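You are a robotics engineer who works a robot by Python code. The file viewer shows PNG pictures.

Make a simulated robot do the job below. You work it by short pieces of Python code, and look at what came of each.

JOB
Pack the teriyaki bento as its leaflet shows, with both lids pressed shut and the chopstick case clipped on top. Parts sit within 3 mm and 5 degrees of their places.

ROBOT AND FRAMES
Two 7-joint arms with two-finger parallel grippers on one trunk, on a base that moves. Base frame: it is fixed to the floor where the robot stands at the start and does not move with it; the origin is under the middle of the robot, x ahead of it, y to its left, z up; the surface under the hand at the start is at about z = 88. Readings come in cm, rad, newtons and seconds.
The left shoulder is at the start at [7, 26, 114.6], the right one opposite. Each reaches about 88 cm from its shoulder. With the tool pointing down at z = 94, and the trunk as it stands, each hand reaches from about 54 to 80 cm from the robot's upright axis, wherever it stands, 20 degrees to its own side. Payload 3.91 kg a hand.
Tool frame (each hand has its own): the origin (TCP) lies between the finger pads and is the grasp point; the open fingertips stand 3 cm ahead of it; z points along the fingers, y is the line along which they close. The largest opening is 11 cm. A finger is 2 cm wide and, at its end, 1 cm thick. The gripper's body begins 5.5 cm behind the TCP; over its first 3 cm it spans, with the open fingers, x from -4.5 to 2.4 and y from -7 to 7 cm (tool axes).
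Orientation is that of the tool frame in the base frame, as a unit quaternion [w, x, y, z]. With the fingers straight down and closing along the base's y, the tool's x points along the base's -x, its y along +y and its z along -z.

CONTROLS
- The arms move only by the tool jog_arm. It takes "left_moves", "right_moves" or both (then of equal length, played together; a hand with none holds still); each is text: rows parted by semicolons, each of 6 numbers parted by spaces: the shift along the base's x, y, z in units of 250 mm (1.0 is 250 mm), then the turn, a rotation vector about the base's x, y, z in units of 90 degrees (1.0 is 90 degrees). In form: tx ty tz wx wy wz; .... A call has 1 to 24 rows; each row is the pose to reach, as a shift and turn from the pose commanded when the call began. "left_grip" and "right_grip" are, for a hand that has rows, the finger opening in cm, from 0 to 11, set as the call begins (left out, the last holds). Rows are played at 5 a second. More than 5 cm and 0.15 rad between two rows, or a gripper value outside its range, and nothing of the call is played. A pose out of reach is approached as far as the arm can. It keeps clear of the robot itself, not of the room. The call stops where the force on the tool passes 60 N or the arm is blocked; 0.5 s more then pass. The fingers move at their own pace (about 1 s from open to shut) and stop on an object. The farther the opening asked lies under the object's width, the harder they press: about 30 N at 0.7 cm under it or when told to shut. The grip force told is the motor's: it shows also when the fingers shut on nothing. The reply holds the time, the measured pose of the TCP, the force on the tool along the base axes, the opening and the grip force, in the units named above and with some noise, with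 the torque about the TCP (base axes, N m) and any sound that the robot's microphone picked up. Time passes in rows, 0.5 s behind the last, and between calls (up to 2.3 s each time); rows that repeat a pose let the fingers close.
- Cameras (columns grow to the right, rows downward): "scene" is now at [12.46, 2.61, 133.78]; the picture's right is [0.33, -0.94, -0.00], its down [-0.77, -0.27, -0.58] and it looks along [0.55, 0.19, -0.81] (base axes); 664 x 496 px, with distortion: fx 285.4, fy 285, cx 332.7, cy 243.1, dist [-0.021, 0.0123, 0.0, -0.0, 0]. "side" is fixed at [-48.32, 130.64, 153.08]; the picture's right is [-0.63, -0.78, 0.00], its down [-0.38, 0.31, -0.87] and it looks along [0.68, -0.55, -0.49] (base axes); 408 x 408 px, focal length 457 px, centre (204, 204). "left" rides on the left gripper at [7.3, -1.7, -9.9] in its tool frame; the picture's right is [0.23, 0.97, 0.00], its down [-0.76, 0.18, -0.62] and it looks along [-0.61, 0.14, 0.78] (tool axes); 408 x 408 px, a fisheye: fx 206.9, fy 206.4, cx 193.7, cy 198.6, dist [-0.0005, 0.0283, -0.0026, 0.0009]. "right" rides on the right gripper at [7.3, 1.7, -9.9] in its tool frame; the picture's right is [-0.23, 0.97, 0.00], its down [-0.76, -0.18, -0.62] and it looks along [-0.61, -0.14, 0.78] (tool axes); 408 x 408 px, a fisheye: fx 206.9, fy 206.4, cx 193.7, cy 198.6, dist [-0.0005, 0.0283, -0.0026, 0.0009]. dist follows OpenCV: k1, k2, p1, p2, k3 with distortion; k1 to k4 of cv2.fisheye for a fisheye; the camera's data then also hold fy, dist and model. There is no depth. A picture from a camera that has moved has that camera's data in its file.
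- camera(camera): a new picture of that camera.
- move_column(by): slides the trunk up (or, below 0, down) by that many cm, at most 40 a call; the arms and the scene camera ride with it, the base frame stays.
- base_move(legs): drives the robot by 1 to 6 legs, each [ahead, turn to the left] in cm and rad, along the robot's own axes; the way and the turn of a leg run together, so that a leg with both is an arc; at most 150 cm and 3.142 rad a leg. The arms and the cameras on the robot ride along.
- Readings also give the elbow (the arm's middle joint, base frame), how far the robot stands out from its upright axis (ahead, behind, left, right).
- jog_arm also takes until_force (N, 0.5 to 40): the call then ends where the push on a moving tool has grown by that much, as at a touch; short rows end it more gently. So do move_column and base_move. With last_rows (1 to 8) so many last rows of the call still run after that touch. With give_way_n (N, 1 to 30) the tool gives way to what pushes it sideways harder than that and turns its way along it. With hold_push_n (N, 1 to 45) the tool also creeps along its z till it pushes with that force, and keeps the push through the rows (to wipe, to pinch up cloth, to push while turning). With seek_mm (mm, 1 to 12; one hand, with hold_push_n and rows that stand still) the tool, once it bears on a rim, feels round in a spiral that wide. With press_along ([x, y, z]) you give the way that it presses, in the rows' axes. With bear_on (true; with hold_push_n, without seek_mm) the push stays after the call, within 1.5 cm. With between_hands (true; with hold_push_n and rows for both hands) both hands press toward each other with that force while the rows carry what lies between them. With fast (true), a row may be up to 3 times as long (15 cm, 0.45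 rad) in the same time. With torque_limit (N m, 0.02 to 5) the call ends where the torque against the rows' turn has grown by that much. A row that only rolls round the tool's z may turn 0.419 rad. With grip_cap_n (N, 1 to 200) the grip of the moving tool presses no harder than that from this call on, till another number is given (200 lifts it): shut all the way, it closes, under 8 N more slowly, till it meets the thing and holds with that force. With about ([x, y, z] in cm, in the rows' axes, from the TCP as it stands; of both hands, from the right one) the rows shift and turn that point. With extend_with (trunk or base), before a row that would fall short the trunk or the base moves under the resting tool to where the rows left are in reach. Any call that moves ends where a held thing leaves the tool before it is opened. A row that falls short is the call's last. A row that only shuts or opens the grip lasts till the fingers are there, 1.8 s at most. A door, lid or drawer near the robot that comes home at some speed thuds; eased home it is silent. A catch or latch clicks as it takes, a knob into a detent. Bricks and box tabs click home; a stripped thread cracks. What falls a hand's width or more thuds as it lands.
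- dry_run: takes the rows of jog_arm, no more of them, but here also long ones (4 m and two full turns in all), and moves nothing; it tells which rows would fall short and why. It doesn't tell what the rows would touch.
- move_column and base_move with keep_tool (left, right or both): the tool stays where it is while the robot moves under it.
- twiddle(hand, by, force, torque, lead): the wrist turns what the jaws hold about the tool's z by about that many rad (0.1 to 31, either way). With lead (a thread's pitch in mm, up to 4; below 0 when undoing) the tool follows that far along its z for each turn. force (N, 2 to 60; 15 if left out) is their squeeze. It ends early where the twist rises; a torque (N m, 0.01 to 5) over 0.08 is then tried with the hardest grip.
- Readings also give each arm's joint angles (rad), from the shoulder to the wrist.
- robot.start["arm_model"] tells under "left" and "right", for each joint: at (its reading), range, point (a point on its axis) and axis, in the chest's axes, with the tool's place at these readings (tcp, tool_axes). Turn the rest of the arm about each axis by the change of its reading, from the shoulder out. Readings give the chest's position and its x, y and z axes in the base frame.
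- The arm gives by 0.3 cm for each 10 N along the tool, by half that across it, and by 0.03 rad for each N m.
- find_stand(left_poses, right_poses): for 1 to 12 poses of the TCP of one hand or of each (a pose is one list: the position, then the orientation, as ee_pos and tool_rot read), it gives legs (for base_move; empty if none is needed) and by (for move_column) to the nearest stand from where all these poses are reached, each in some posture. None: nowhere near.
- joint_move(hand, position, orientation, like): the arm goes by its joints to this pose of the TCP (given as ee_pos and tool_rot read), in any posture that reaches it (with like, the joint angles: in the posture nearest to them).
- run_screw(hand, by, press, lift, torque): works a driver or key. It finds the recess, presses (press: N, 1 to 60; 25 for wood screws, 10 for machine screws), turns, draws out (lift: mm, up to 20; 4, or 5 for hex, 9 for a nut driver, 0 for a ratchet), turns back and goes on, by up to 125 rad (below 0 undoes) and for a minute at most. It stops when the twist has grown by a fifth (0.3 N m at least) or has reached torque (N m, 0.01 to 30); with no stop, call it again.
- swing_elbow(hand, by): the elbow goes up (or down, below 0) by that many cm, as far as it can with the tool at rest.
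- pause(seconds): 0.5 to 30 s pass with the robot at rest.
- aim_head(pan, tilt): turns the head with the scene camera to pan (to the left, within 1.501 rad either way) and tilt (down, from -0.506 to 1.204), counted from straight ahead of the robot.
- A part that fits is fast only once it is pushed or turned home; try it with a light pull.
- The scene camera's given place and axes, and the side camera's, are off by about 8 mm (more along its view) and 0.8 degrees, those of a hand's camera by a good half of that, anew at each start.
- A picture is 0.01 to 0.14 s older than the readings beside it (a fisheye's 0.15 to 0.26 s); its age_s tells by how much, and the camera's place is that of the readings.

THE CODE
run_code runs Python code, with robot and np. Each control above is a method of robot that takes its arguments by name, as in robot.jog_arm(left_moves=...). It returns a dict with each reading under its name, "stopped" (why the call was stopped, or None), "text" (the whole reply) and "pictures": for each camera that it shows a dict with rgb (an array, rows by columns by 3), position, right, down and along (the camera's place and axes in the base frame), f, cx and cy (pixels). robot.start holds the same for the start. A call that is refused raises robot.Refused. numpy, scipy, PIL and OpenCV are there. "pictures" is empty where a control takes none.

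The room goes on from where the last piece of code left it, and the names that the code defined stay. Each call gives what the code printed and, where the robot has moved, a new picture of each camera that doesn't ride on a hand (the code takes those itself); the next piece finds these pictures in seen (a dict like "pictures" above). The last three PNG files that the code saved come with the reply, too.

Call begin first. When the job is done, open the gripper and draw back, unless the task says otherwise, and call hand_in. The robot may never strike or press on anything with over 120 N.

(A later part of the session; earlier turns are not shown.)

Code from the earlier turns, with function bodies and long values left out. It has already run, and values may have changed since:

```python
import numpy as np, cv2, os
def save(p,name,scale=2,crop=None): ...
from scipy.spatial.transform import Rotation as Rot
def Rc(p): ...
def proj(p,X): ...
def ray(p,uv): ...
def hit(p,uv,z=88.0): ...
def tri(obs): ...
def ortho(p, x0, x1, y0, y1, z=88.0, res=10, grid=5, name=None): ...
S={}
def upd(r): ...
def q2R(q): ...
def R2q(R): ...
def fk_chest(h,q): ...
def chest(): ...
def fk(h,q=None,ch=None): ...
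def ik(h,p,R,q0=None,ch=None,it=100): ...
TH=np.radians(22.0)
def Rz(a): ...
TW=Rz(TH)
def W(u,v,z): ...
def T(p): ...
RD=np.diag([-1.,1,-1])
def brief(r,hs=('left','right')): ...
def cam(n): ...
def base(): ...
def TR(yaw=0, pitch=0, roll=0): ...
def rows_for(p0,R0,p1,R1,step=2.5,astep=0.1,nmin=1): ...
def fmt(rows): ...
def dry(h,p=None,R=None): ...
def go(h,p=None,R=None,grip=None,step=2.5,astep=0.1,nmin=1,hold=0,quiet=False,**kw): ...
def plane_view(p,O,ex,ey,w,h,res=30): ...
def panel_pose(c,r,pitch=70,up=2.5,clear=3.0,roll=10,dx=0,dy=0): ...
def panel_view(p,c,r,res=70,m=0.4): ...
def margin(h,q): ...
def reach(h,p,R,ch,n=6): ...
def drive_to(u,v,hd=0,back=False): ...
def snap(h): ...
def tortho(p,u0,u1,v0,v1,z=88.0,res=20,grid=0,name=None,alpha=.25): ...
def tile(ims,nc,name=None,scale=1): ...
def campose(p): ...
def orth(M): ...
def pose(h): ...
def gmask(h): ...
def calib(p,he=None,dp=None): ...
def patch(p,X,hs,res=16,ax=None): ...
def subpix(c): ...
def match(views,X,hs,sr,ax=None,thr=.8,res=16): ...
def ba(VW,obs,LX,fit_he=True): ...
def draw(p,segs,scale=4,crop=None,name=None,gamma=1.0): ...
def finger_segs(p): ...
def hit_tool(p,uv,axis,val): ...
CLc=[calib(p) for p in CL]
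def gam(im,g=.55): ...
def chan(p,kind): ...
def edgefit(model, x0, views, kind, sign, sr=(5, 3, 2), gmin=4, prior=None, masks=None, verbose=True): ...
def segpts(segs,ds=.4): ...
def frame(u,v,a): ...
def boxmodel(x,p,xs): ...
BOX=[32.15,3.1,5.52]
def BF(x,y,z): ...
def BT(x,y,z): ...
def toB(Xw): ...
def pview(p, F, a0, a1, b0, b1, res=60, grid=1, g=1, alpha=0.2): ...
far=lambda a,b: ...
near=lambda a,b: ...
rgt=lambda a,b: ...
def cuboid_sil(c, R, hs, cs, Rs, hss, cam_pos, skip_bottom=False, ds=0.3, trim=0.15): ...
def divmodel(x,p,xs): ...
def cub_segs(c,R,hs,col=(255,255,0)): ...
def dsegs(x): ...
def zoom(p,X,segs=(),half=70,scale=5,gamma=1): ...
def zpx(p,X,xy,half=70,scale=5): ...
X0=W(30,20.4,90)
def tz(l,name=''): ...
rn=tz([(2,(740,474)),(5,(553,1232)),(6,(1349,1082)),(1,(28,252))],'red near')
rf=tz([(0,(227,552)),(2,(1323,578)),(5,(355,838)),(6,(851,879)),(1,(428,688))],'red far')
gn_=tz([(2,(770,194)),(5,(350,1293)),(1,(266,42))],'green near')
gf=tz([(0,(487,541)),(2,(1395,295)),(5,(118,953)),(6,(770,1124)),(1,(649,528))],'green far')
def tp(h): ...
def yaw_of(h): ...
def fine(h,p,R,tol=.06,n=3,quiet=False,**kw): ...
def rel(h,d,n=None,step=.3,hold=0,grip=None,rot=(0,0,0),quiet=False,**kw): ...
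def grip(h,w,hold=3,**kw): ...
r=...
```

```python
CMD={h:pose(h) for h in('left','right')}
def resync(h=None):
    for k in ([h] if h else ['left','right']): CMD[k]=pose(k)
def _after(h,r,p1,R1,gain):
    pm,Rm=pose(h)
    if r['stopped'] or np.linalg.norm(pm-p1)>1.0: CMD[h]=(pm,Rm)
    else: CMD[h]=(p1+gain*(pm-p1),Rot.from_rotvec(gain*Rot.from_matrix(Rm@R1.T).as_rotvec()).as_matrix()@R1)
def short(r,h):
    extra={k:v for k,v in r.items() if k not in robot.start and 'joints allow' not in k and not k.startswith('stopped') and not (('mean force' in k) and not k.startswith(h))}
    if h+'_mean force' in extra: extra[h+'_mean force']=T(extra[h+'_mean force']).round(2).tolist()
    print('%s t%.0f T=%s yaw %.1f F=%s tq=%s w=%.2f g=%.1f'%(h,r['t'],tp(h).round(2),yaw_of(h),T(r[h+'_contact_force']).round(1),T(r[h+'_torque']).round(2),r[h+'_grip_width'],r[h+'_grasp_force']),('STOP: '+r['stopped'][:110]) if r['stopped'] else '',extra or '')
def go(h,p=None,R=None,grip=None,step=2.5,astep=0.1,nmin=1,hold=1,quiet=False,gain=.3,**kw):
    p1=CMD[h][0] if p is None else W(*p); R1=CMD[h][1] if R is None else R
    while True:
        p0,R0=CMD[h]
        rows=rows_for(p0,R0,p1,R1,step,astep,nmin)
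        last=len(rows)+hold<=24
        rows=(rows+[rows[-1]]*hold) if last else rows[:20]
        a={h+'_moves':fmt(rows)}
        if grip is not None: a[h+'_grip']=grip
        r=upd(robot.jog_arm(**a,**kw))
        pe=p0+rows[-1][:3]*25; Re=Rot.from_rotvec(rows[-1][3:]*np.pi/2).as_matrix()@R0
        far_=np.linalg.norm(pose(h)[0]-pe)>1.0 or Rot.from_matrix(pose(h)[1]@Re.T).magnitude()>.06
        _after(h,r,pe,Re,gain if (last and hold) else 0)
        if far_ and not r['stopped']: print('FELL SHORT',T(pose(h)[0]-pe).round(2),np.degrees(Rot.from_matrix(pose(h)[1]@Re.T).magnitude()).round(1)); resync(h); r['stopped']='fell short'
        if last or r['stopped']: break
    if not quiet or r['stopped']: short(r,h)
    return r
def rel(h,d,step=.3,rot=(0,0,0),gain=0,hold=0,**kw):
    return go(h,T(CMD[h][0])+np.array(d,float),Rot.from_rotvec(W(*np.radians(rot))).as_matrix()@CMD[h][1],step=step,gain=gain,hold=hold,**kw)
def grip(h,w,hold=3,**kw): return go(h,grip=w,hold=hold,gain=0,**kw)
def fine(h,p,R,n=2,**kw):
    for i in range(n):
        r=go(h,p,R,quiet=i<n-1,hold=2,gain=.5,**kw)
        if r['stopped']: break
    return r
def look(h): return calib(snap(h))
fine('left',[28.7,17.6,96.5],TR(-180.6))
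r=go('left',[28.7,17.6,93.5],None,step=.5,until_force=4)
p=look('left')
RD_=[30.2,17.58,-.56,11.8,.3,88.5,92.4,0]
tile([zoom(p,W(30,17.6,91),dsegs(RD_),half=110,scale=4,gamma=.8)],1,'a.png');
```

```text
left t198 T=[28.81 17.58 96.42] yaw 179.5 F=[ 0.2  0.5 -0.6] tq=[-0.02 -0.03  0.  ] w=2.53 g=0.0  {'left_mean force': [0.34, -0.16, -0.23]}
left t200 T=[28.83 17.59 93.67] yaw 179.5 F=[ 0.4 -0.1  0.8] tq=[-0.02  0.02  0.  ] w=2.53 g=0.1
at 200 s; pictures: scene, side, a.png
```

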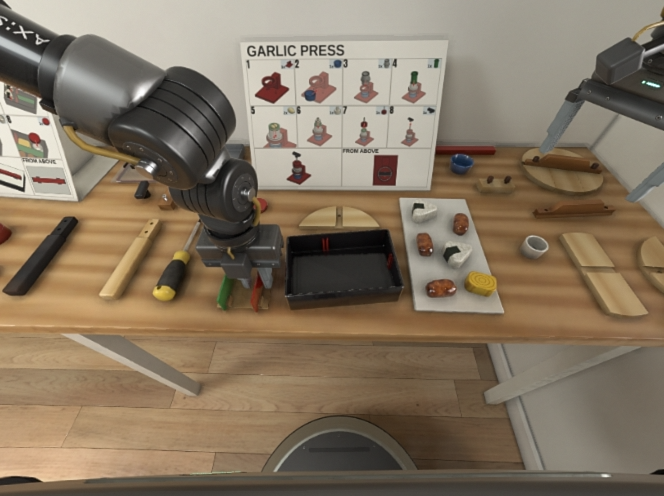

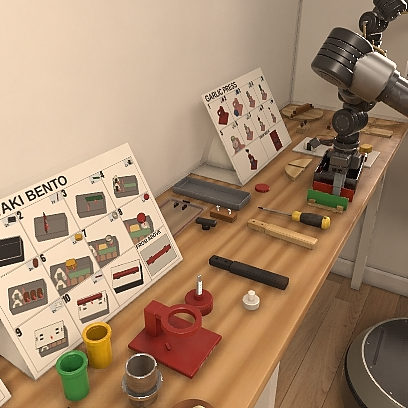

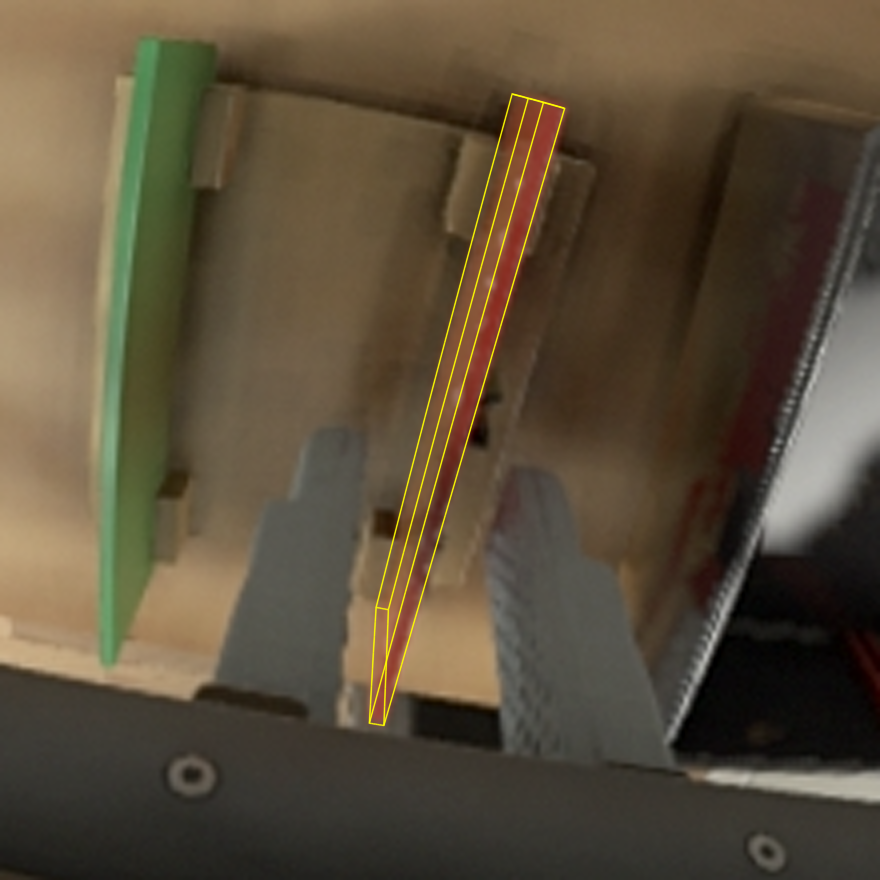

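```python
grip('left',0,hold=5,grip_cap_n=25)
pg,Rg=pose('left')
def objpose(x): return W(x[0],x[1],(x[5]+x[6])/2),Rz(TH+np.radians(x[2])),np.array([x[3],x[4],x[6]-x[5]])/2
c,R,hs=objpose(RD_)
HELD=dict(c=Rg.T@(c-pg),R=Rg.T@R,hs=hs); print(HELD)
rel('left',(0,0,2.0),step=.4)
rel('left',(0,0,5.0),step=1.5,hold=1)
p=look('left')
def held_segs(p): return cub_segs(p['ee']+p['eR']@HELD['c'],p['eR']@HELD['R'],HELD['hs'])
tile([zoom(p,p['ee']+p['eR']@HELD['c'],s,half=110,scale=3,gamma=.8) for s in (held_segs(p),[])],2,'a.png');
```

```text
left t202 T=[28.88 17.57 93.65] yaw 179.1 F=[ 0.   0.5 -0.1] tq=[ 0.03  0.06 -0.06] w=0.19 g=29.7  {'left_mean force': [-0.03, 0.13, 0.14]}
{'c': array([ 1.30748061, -0.04458522,  3.20841333]), 'R': array([[ 0.99997152, -0.00663081,  0.00360346],
       [-0.00664168, -0.9999734 ,  0.00301404],
       [ 0.00358338, -0.00303789, -0.99998897]]), 'hs': array([5.9 , 0.15, 1.95])}
left t203 T=[28.67 17.74 95.59] yaw 179.1 F=[ 0.1 -0.2 -0.8] tq=[ 0.03 -0.02  0.02] w=0.19 g=30.1  
left t205 T=[ 28.78  17.69 100.35] yaw 179.1 F=[ 1.   0.7 -0.1] tq=[ 0.01 -0.01 -0.02] w=0.19 g=30.0
at 205 s; pictures: scene, side, a.png
```

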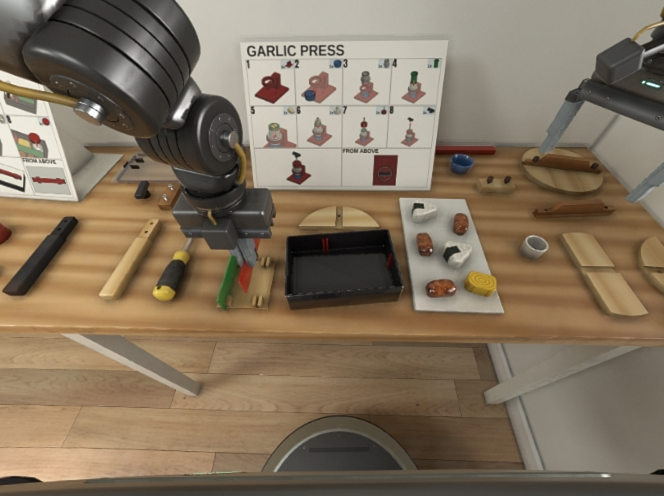

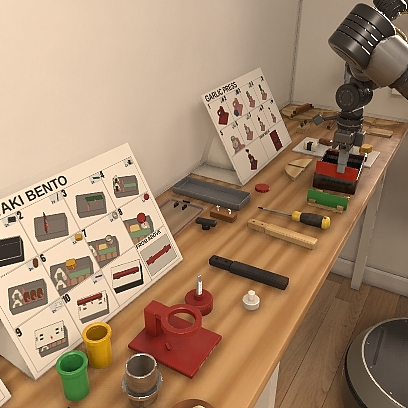

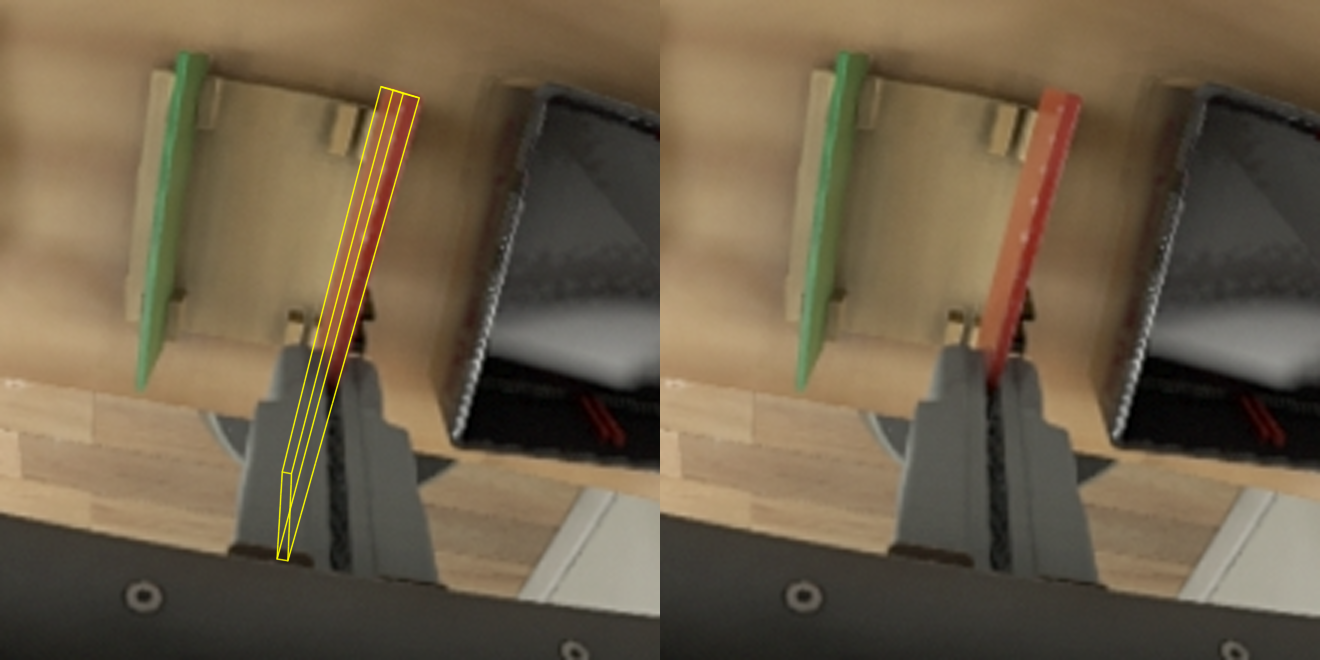

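```python
HELD['c']=np.array([1.35,0,3.2]); HELD['R']=np.diag([1.,-1,-1])
def box_segs(col=(0,255,0)):
    s=[([BF(x,y,93.15) for x,y in((6.35,9.7),(6.35,-9.7),(-6.35,-9.7),(-6.35,9.7),(6.35,9.7))],col)]
    for x in(5.75,-5.75): s.append(([BF(x,2.55,88.5),BF(x,2.55,92.3)],(0,255,255)))
    s.append(([BF(.78,-9.1,88.5),BF(.78,-9.1,92.3)],(0,255,255)))
    return s
fine('left',BT(-1.35,2.55,98.8),TR(-180+BOX[2]))
resync('right')
go('right',[31,-12,101],TR(-270+360-360) if False else TR(-170),quiet=True)
go('right',[31,-14,101],TR(-270,0,0)@Rot.from_euler('y',np.radians(-10)).as_matrix())
p=look('left'); q=look('right')
def held_now(h):
    e,R=pose(h); return cub_segs(e+R@HELD['c'],R@HELD['R'],HELD['hs'])
tile([zoom(p,BF(1,2.55,93),held_segs(p)+box_segs(),half=110,scale=3,gamma=.6),zoom(p,BF(1,2.55,93),half=110,scale=3,gamma=.6),zoom(q,BF(0,2.55,93),held_now('left')+box_segs(),half=55,scale=6,gamma=.6),zoom(q,BF(0,2.55,93),half=55,scale=6,gamma=.6)],2,'a.png');
```

```text
left t207 T=[30.53  5.6  98.78] yaw -174.5 F=[ 0.3  0.3 -1.2] tq=[0.02 0.05 0.01] w=0.19 g=30.4  {'left_mean force': [0.04, 0.11, -0.09]}
right t216 T=[ 31.06 -14.04 101.06] yaw 90.0 F=[ 0.4  0.3 -1.3] tq=[ 0.01  0.02 -0.01] w=11.00 g=0.1
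at 216 s; pictures: scene, side, a.png
```

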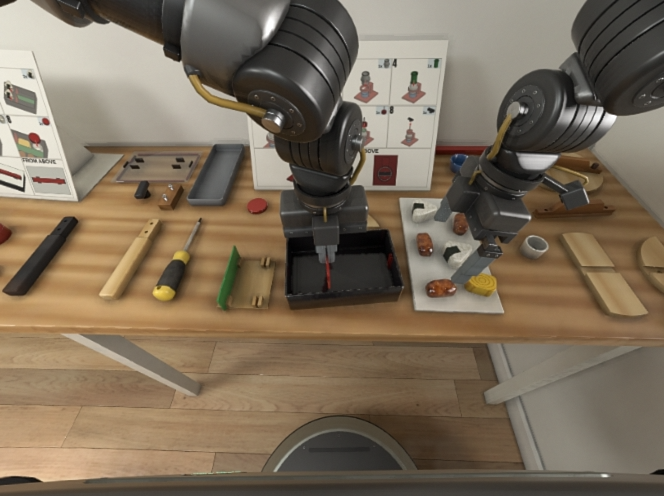

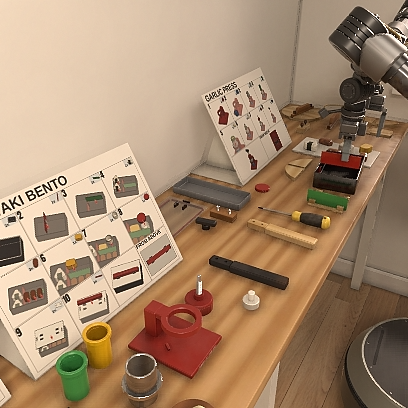

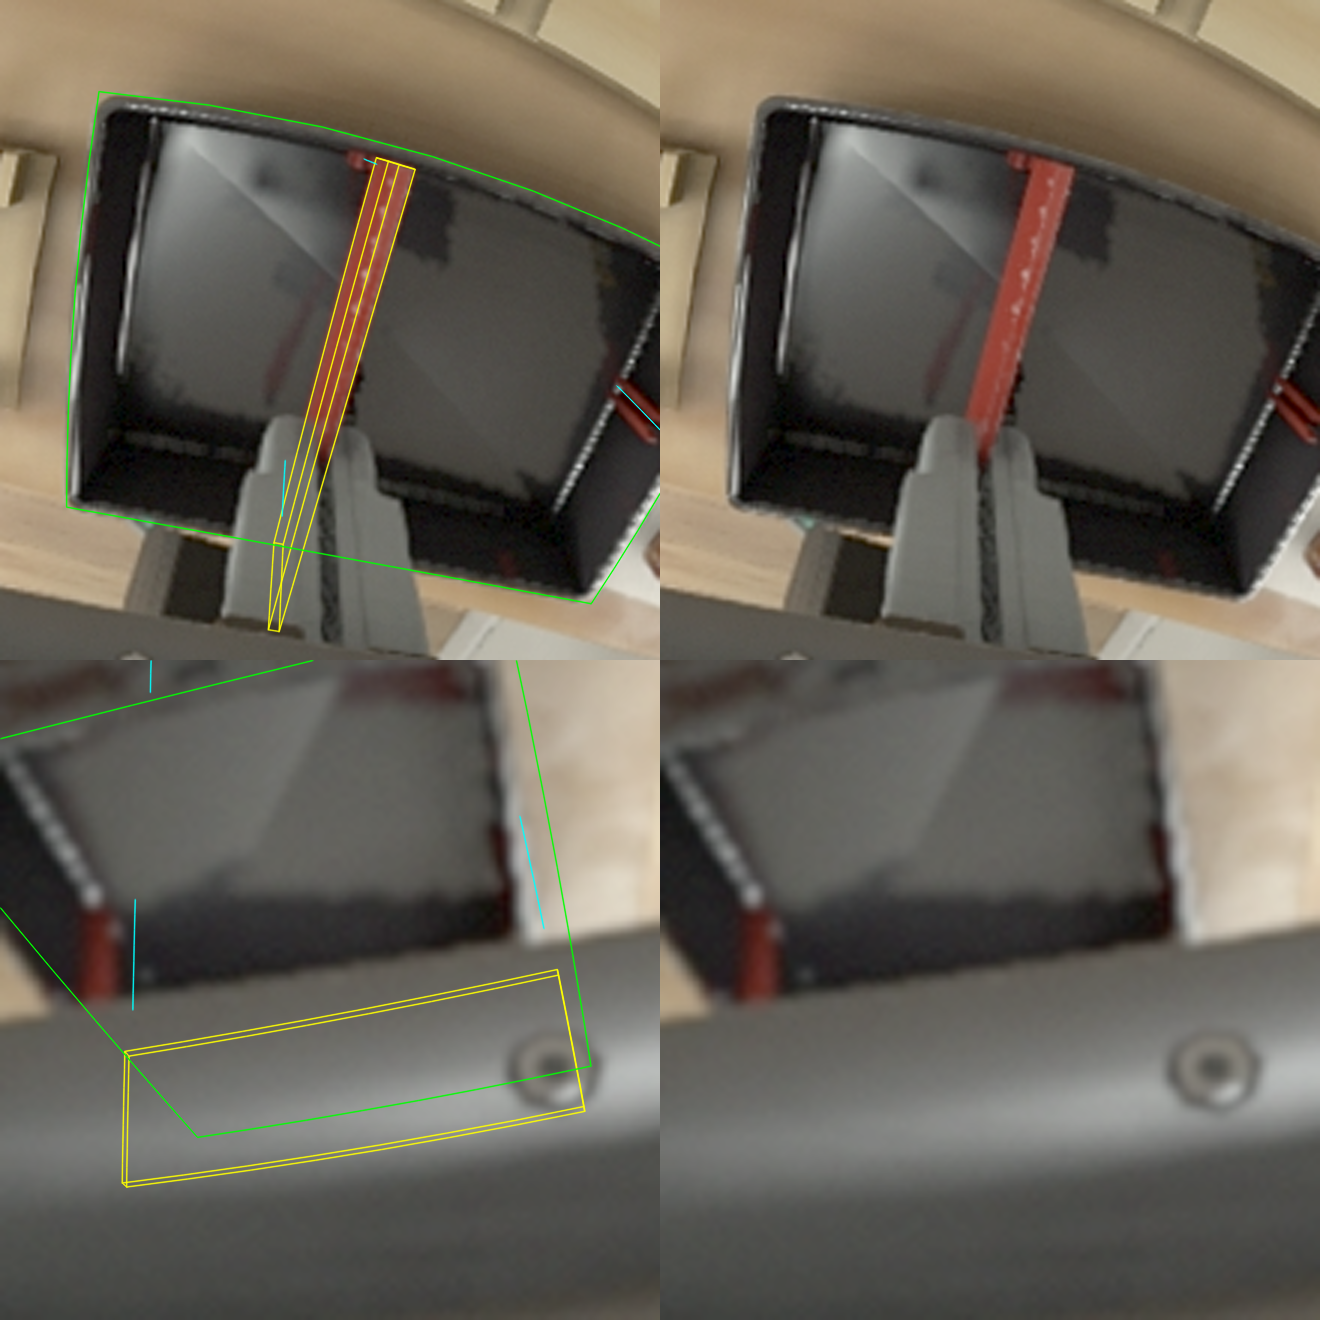

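```python
go('right',[31,-14,101],TR(-270,0,0)@Rot.from_euler('y',np.radians(-28)).as_matrix())
upd(robot.pause(seconds=1))
p=look('left'); q=look('right')
top=lambda z:(lambda a,b:BF(b,a,z))
tile([pview(p,top(93.15),11,-11,8,-8,res=60,g=.6)],1,'b.png')
tile([zoom(q,BF(0,2.55,93),held_now('left')+box_segs(),half=55,scale=6,gamma=.6),zoom(q,BF(0,2.55,93),half=55,scale=6,gamma=.6)],2,'a.png');
print(toB(pose('left')[0]),toB(p['position']))
```

```text
right t217 T=[ 31.12 -14.02 100.94] yaw 90.0 F=[-0.4 -0.2 -0.7] tq=[ 0.01  0.02 -0.02] w=11.00 g=0.1  
[-1.34932939  2.62107623 98.79858048] [  5.97557709   4.50222    109.35873506]
at 218 s; pictures: scene, side, b.png, a.png
```

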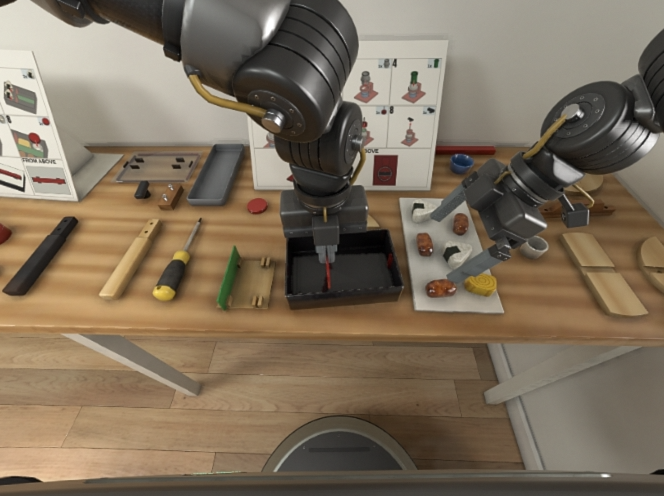

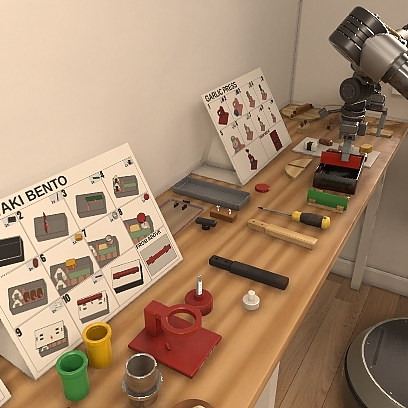

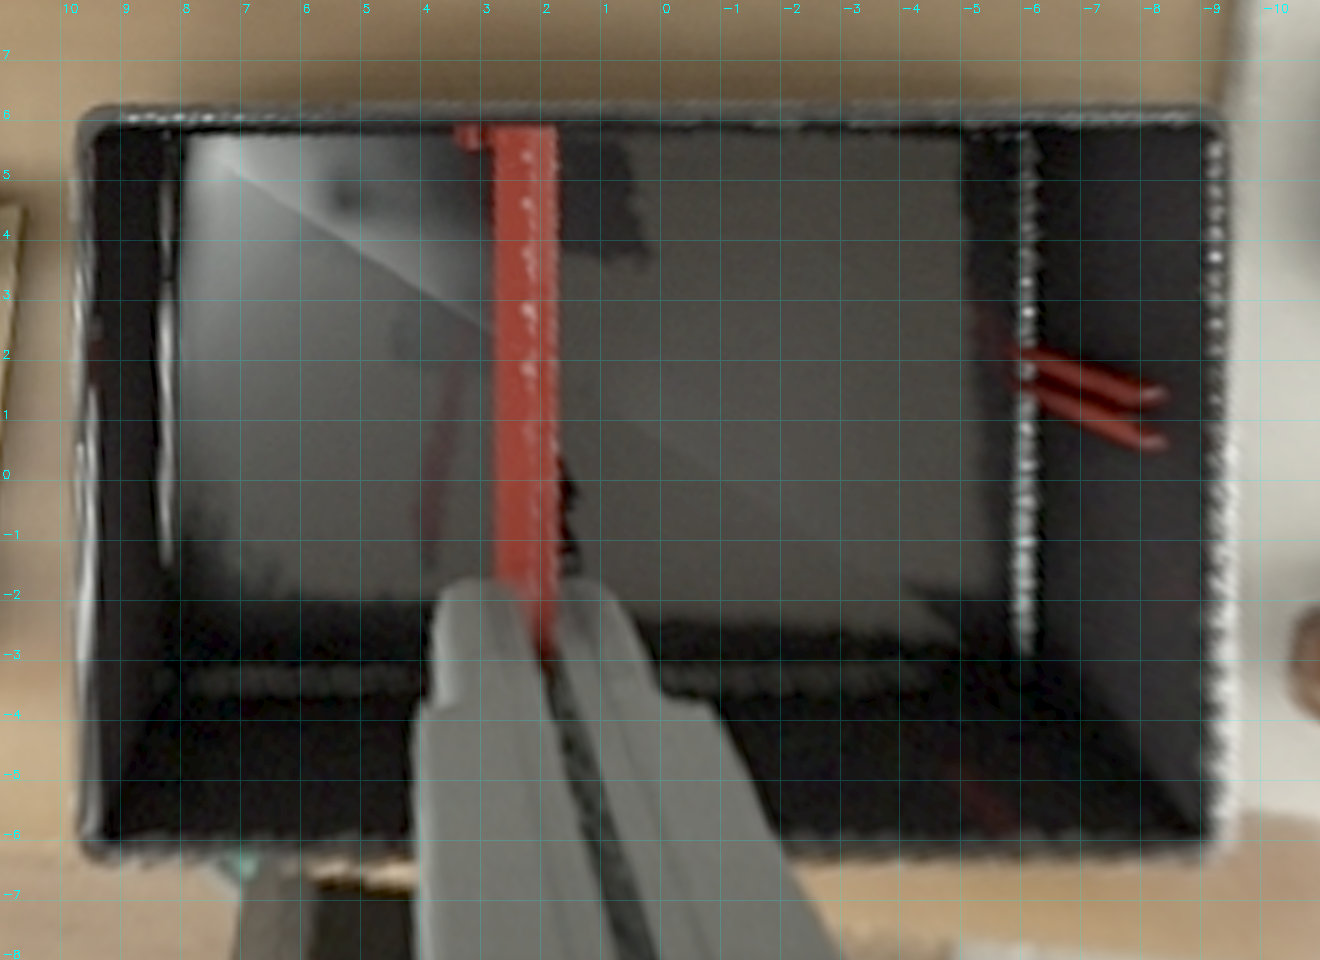

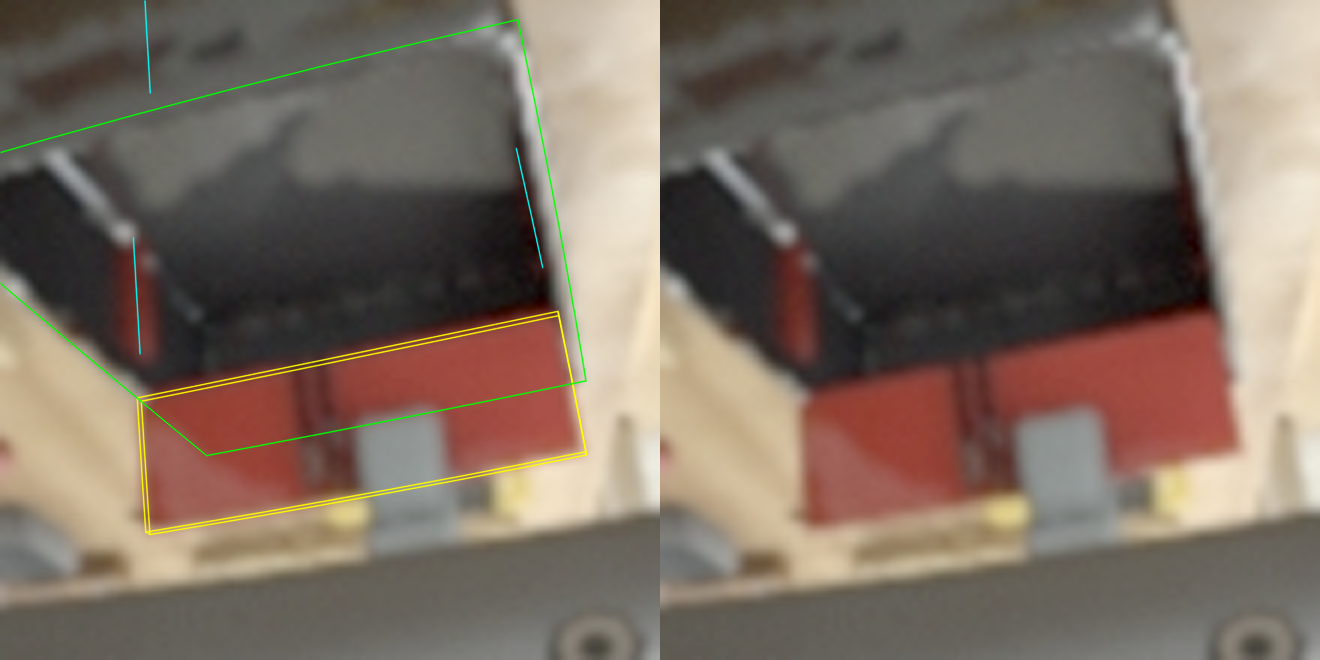

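```python
def look(h,wait=.5):
    if wait: upd(robot.pause(seconds=wait))
    return calib(snap(h))
def relB(h,d,**kw): return rel(h,Rz(np.radians(BOX[2]))@np.array(d,float),**kw)
relB('left',(-.08,-.04,0),hold=1,quiet=True)
r=rel('left',(0,0,-2.4),step=.15,until_force=2.5); print(toB(pose('left')[0]))
p=look('left'); q=look('right',0)
tile([zoom(p,BF(1,2.55,93),half=110,scale=3,gamma=.6),zoom(q,BF(0,2.55,93),half=55,scale=6,gamma=.6)],2,'a.png');
```

```text
left t222 T=[30.58  5.46 96.53] yaw -174.4 F=[-0.4 -0.1 -0.2] tq=[ 0.    0.   -0.01] w=0.19 g=29.8  
[-1.33156097  2.5043749  96.53085   ]
at 223 s; pictures: scene, side, a.png
```

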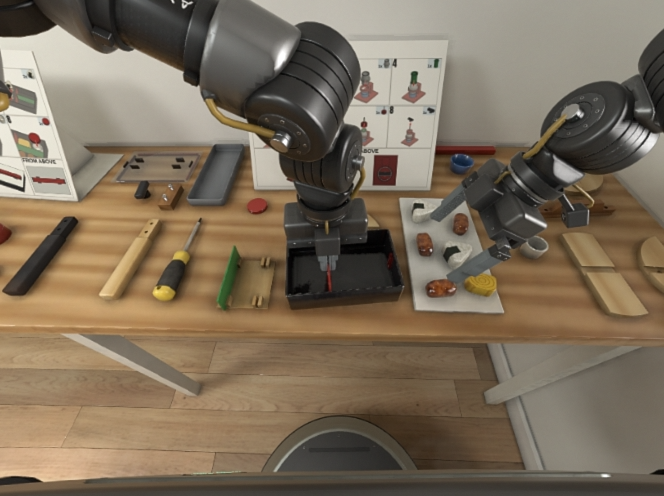

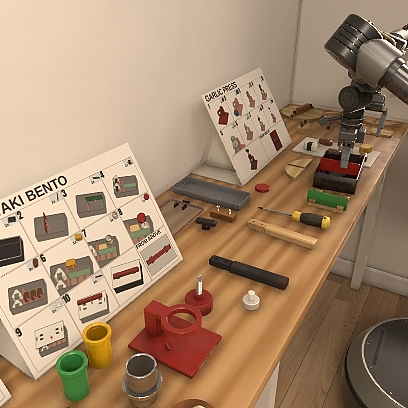

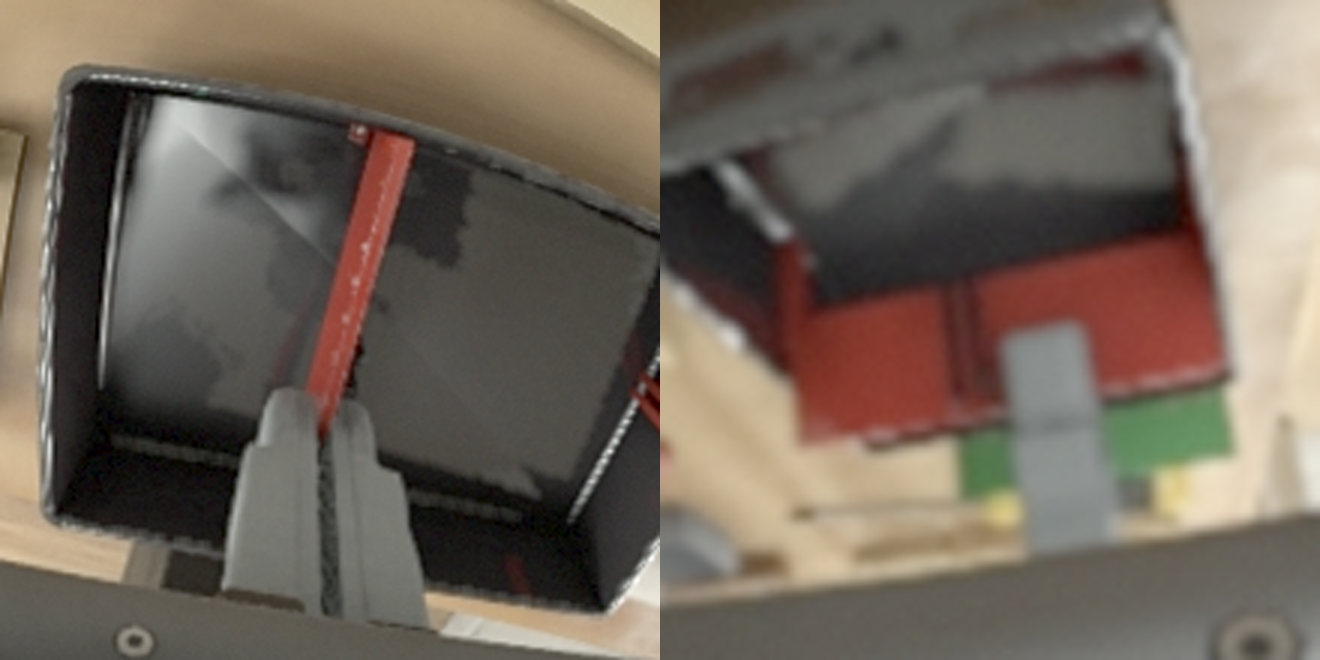

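```python
r=rel('left',(0,0,-3.4),step=.15,until_force=4); print(toB(pose('left')[0]))
p=look('left'); q=look('right',0)
tile([zoom(p,BF(1,2.55,93),half=110,scale=3,gamma=.6),zoom(q,BF(0,2.55,93),half=55,scale=6,gamma=.6)],2,'a.png');
```

```text
left t228 T=[30.54  5.5  93.76] yaw -174.4 F=[-1.1  0.5  1. ] tq=[ 0.03 -0.    0.  ] w=0.19 g=29.7 STOP: stopped in row 21 (left hand): the force on the tool changed by as much as was asked; the commanded pose now l 
[-1.36759758  2.54172548 93.75619968]
at 228 s; pictures: scene, side, a.png
```

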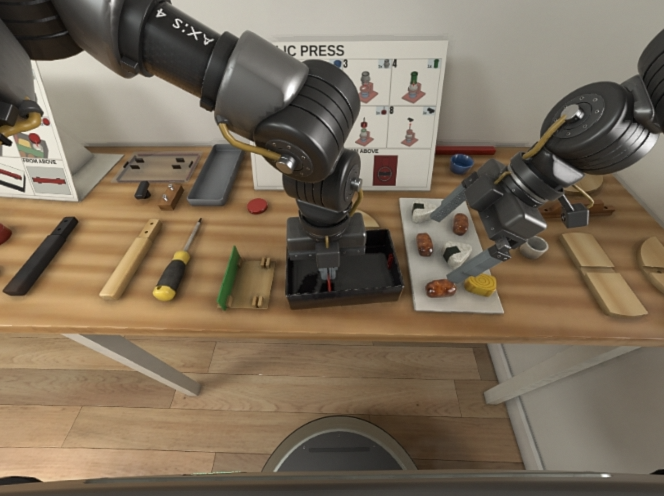

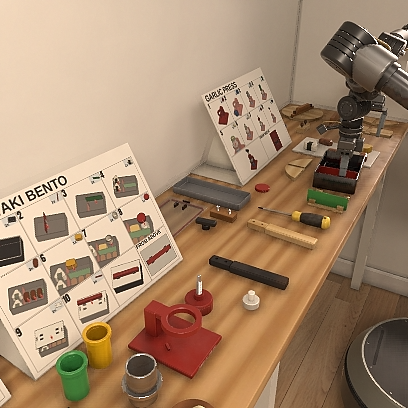

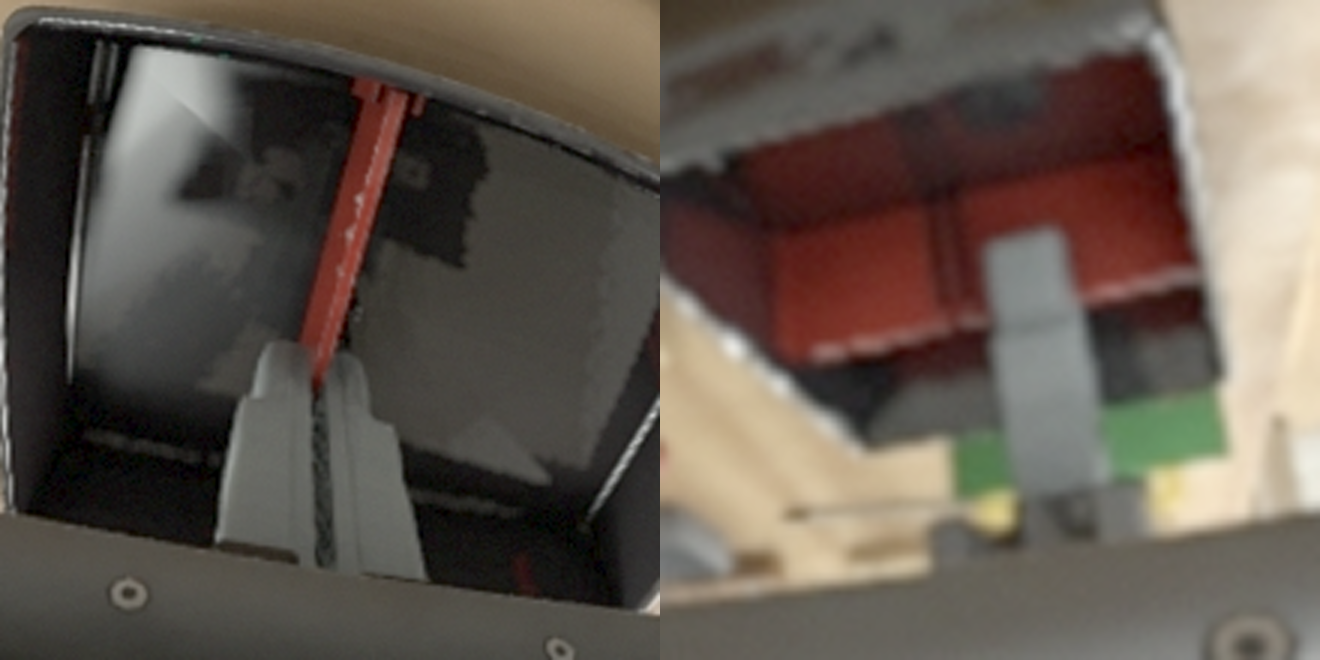

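```python
r=rel('left',(0,0,-.8),step=.08,until_force=8); print(toB(pose('left')[0]))
grip('left',2.5,hold=3)
rel('left',(0,0,6),step=1.5)
go('right',[36,-28,108],TR(-230),quiet=True)
go('left',[30.25,23.15,99],TR(-180.8),quiet=True)
fine('left',[30.25,23.15,96.5],TR(-180.8))
r=go('left',[30.25,23.15,93.5],None,step=.5,until_force=4)
p=look('left')
GD_=[30.26,23.15,-.86,11.45,.3,88.4,92.3,0]
tile([zoom(p,W(30,23,91),dsegs(GD_),half=110,scale=4,gamma=.8)],1,'a.png');
```

```text
left t230 T=[30.55  5.47 93.76] yaw -174.3 F=[ 0.9 -0.   1.2] tq=[-0.07 -0.01 -0.03] w=0.19 g=29.9 STOP: stopped in row 6 (left hand): the force on the tool changed by as much as was asked; the commanded pose now li 
[-1.36027877  2.50844927 93.76487004]
left t231 T=[30.35  5.54 93.66] yaw -174.4 F=[-0.1  0.2 -0.1] tq=[-0.01  0.   -0.01] w=2.49 g=0.1  {'left_mean force': [-0.09, -0.15, 0.17]}
left t232 T=[30.25  5.57 99.73] yaw -174.4 F=[ 0.2 -0.6  0.5] tq=[ 0.04 -0.01 -0.01] w=2.49 g=0.0  
left t238 T=[30.19 23.13 96.4 ] yaw 179.0 F=[-0.7 -0.1  0.5] tq=[0.02 0.   0.05] w=2.49 g=0.2  {'left_mean force': [0.06, 0.16, 0.3]}
left t240 T=[30.31 23.33 93.49] yaw 179.0 F=[ 0.4  0.  -0.9] tq=[-0.01 -0.01  0.01] w=2.49 g=0.0
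at 241 s; pictures: scene, side, a.png
```

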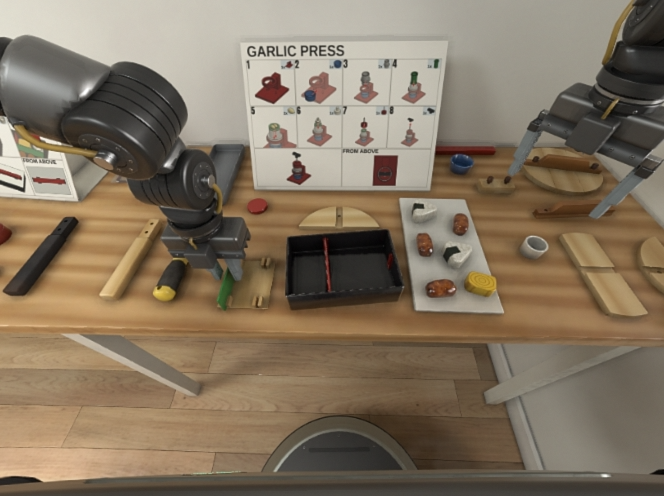

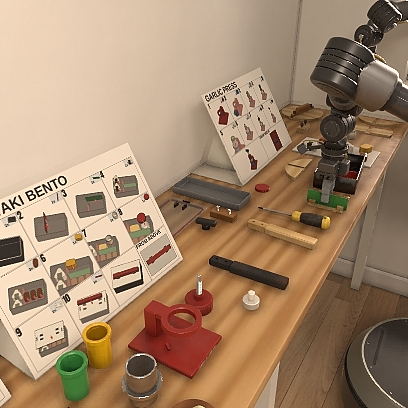

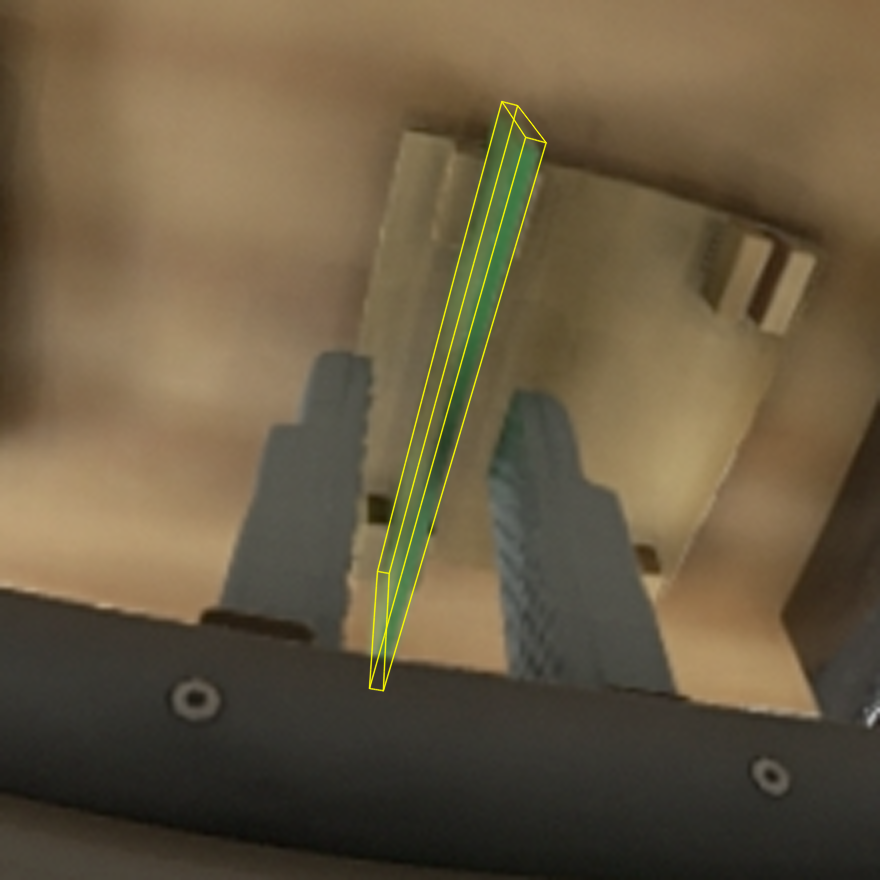

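```python
rel('left',(0,-.15,0),hold=1,quiet=True)
grip('left',0,hold=5,grip_cap_n=25)
pg,Rg=pose('left'); c,R,hs=objpose(GD_)
HELD=dict(c=Rg.T@(c-pg),R=np.diag([1.,-1,-1]),hs=hs); print(HELD['c']); HELD['c'][1]=0
rel('left',(0,0,2.0),step=.4,quiet=True)
rel('left',(0,0,5.0),step=1.5,hold=1)
go('left',BT(.78,-3.45,101),TR(-90+BOX[2]),quiet=True)
fine('left',BT(.78,-3.45+0,98.9),TR(-90+BOX[2]))
p=look('left')
print(toB(pose('left')[0]),toB(p['position']))
tile([pview(p,top(93.15),11,-11,8,-8,res=60,g=.6)],1,'b.png')
tile([zoom(p,BF(1,-2,93),held_segs(p)+box_segs(),half=110,scale=3,gamma=.6),zoom(p,BF(1,-2,93),half=110,scale=3,gamma=.6)],2,'a.png');
```

```text
left t243 T=[30.28 23.17 93.41] yaw 179.4 F=[-0.1  0.4  0.2] tq=[0.04 0.01 0.  ] w=0.20 g=29.9  {'left_mean force': [-0.0, 0.61, 0.14]}
[-0.00924794  0.02644119  3.06257812]
left t246 T=[ 30.28  23.09 100.58] yaw 179.4 F=[ 1.4  0.2 -0.4] tq=[-0.01 -0.03 -0.03] w=0.20 g=30.1  
left t251 T=[33.22 -0.23 98.92] yaw -84.6 F=[0.5 0.8 0.2] tq=[0.01 0.05 0.03] w=0.20 g=30.5  {'left_mean force': [0.1, 0.33, -0.43]}
[ 0.7605552  -3.42862829 98.92027876] [ -1.113388     3.87895068 109.49371   ]
at 252 s; pictures: scene, side, b.png, a.png
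```

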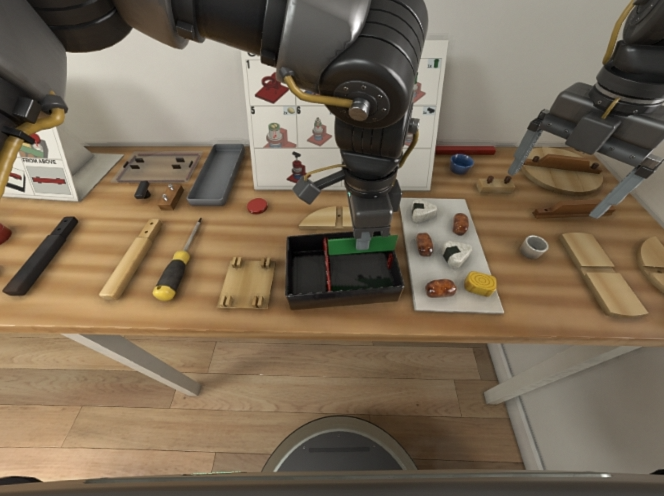

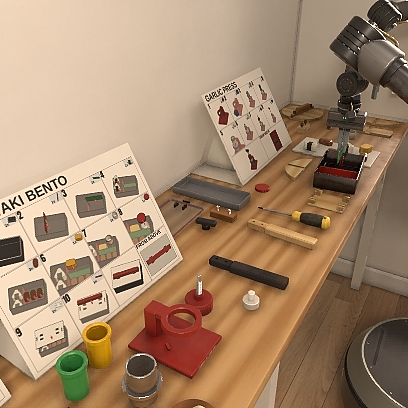

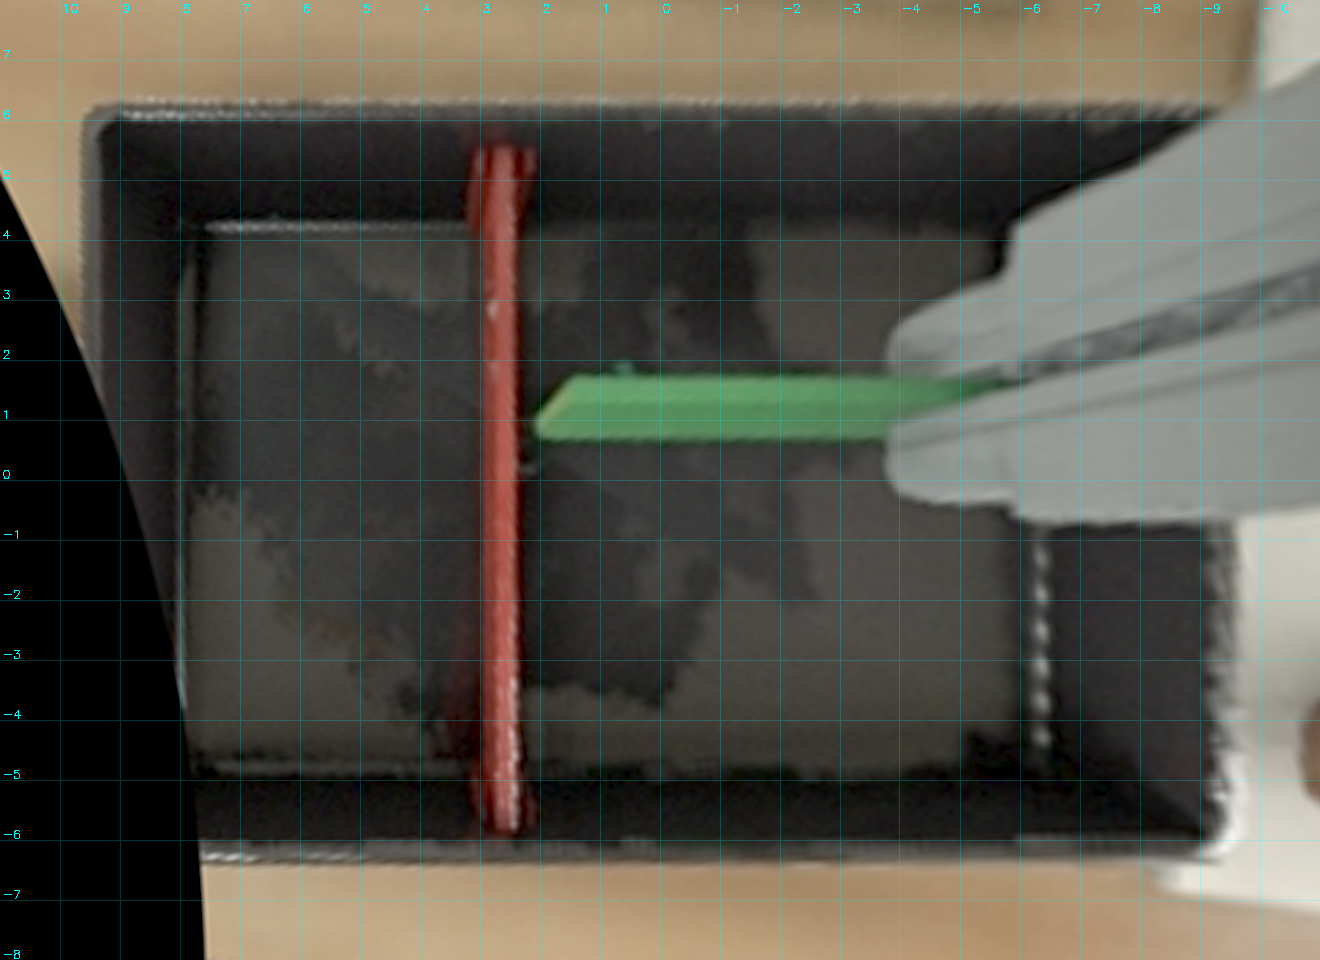

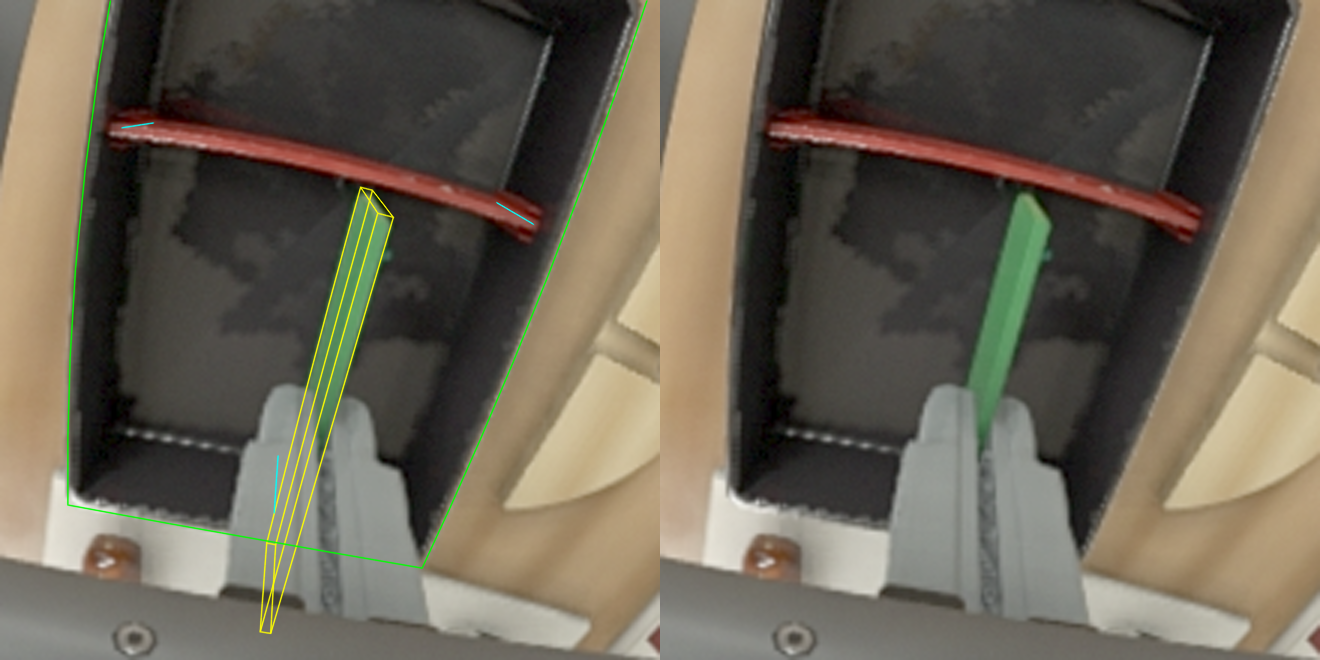

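```python
relB('left',(-.04,0,0),hold=1,quiet=True)
r=rel('left',(0,0,-2.8),step=.15,until_force=2.5); print(toB(pose('left')[0]))
if not r['stopped']:
    r=rel('left',(0,0,-3.2),step=.15,until_force=5); print(toB(pose('left')[0]))
p=look('left')
tile([zoom(p,BF(1,-2,93),half=110,scale=4,gamma=.6)],1,'a.png');
```

```text
left t257 T=[33.4  -0.14 96.23] yaw -84.5 F=[-0.8 -0.2 -0.1] tq=[ 0.01  0.02 -0.01] w=0.20 g=30.0  
[ 0.93364224 -3.34956358 96.23240115]
left t261 T=[33.33 -0.25 93.65] yaw -84.5 F=[0.3 0.3 0.8] tq=[-0.07 -0.01  0.04] w=0.20 g=30.2 STOP: stopped in row 21 (left hand): the force on the tool changed by as much as was asked; the commanded pose now l 
[ 0.85276998 -3.44738353 93.64571214]
at 262 s; pictures: scene, side, a.png
```

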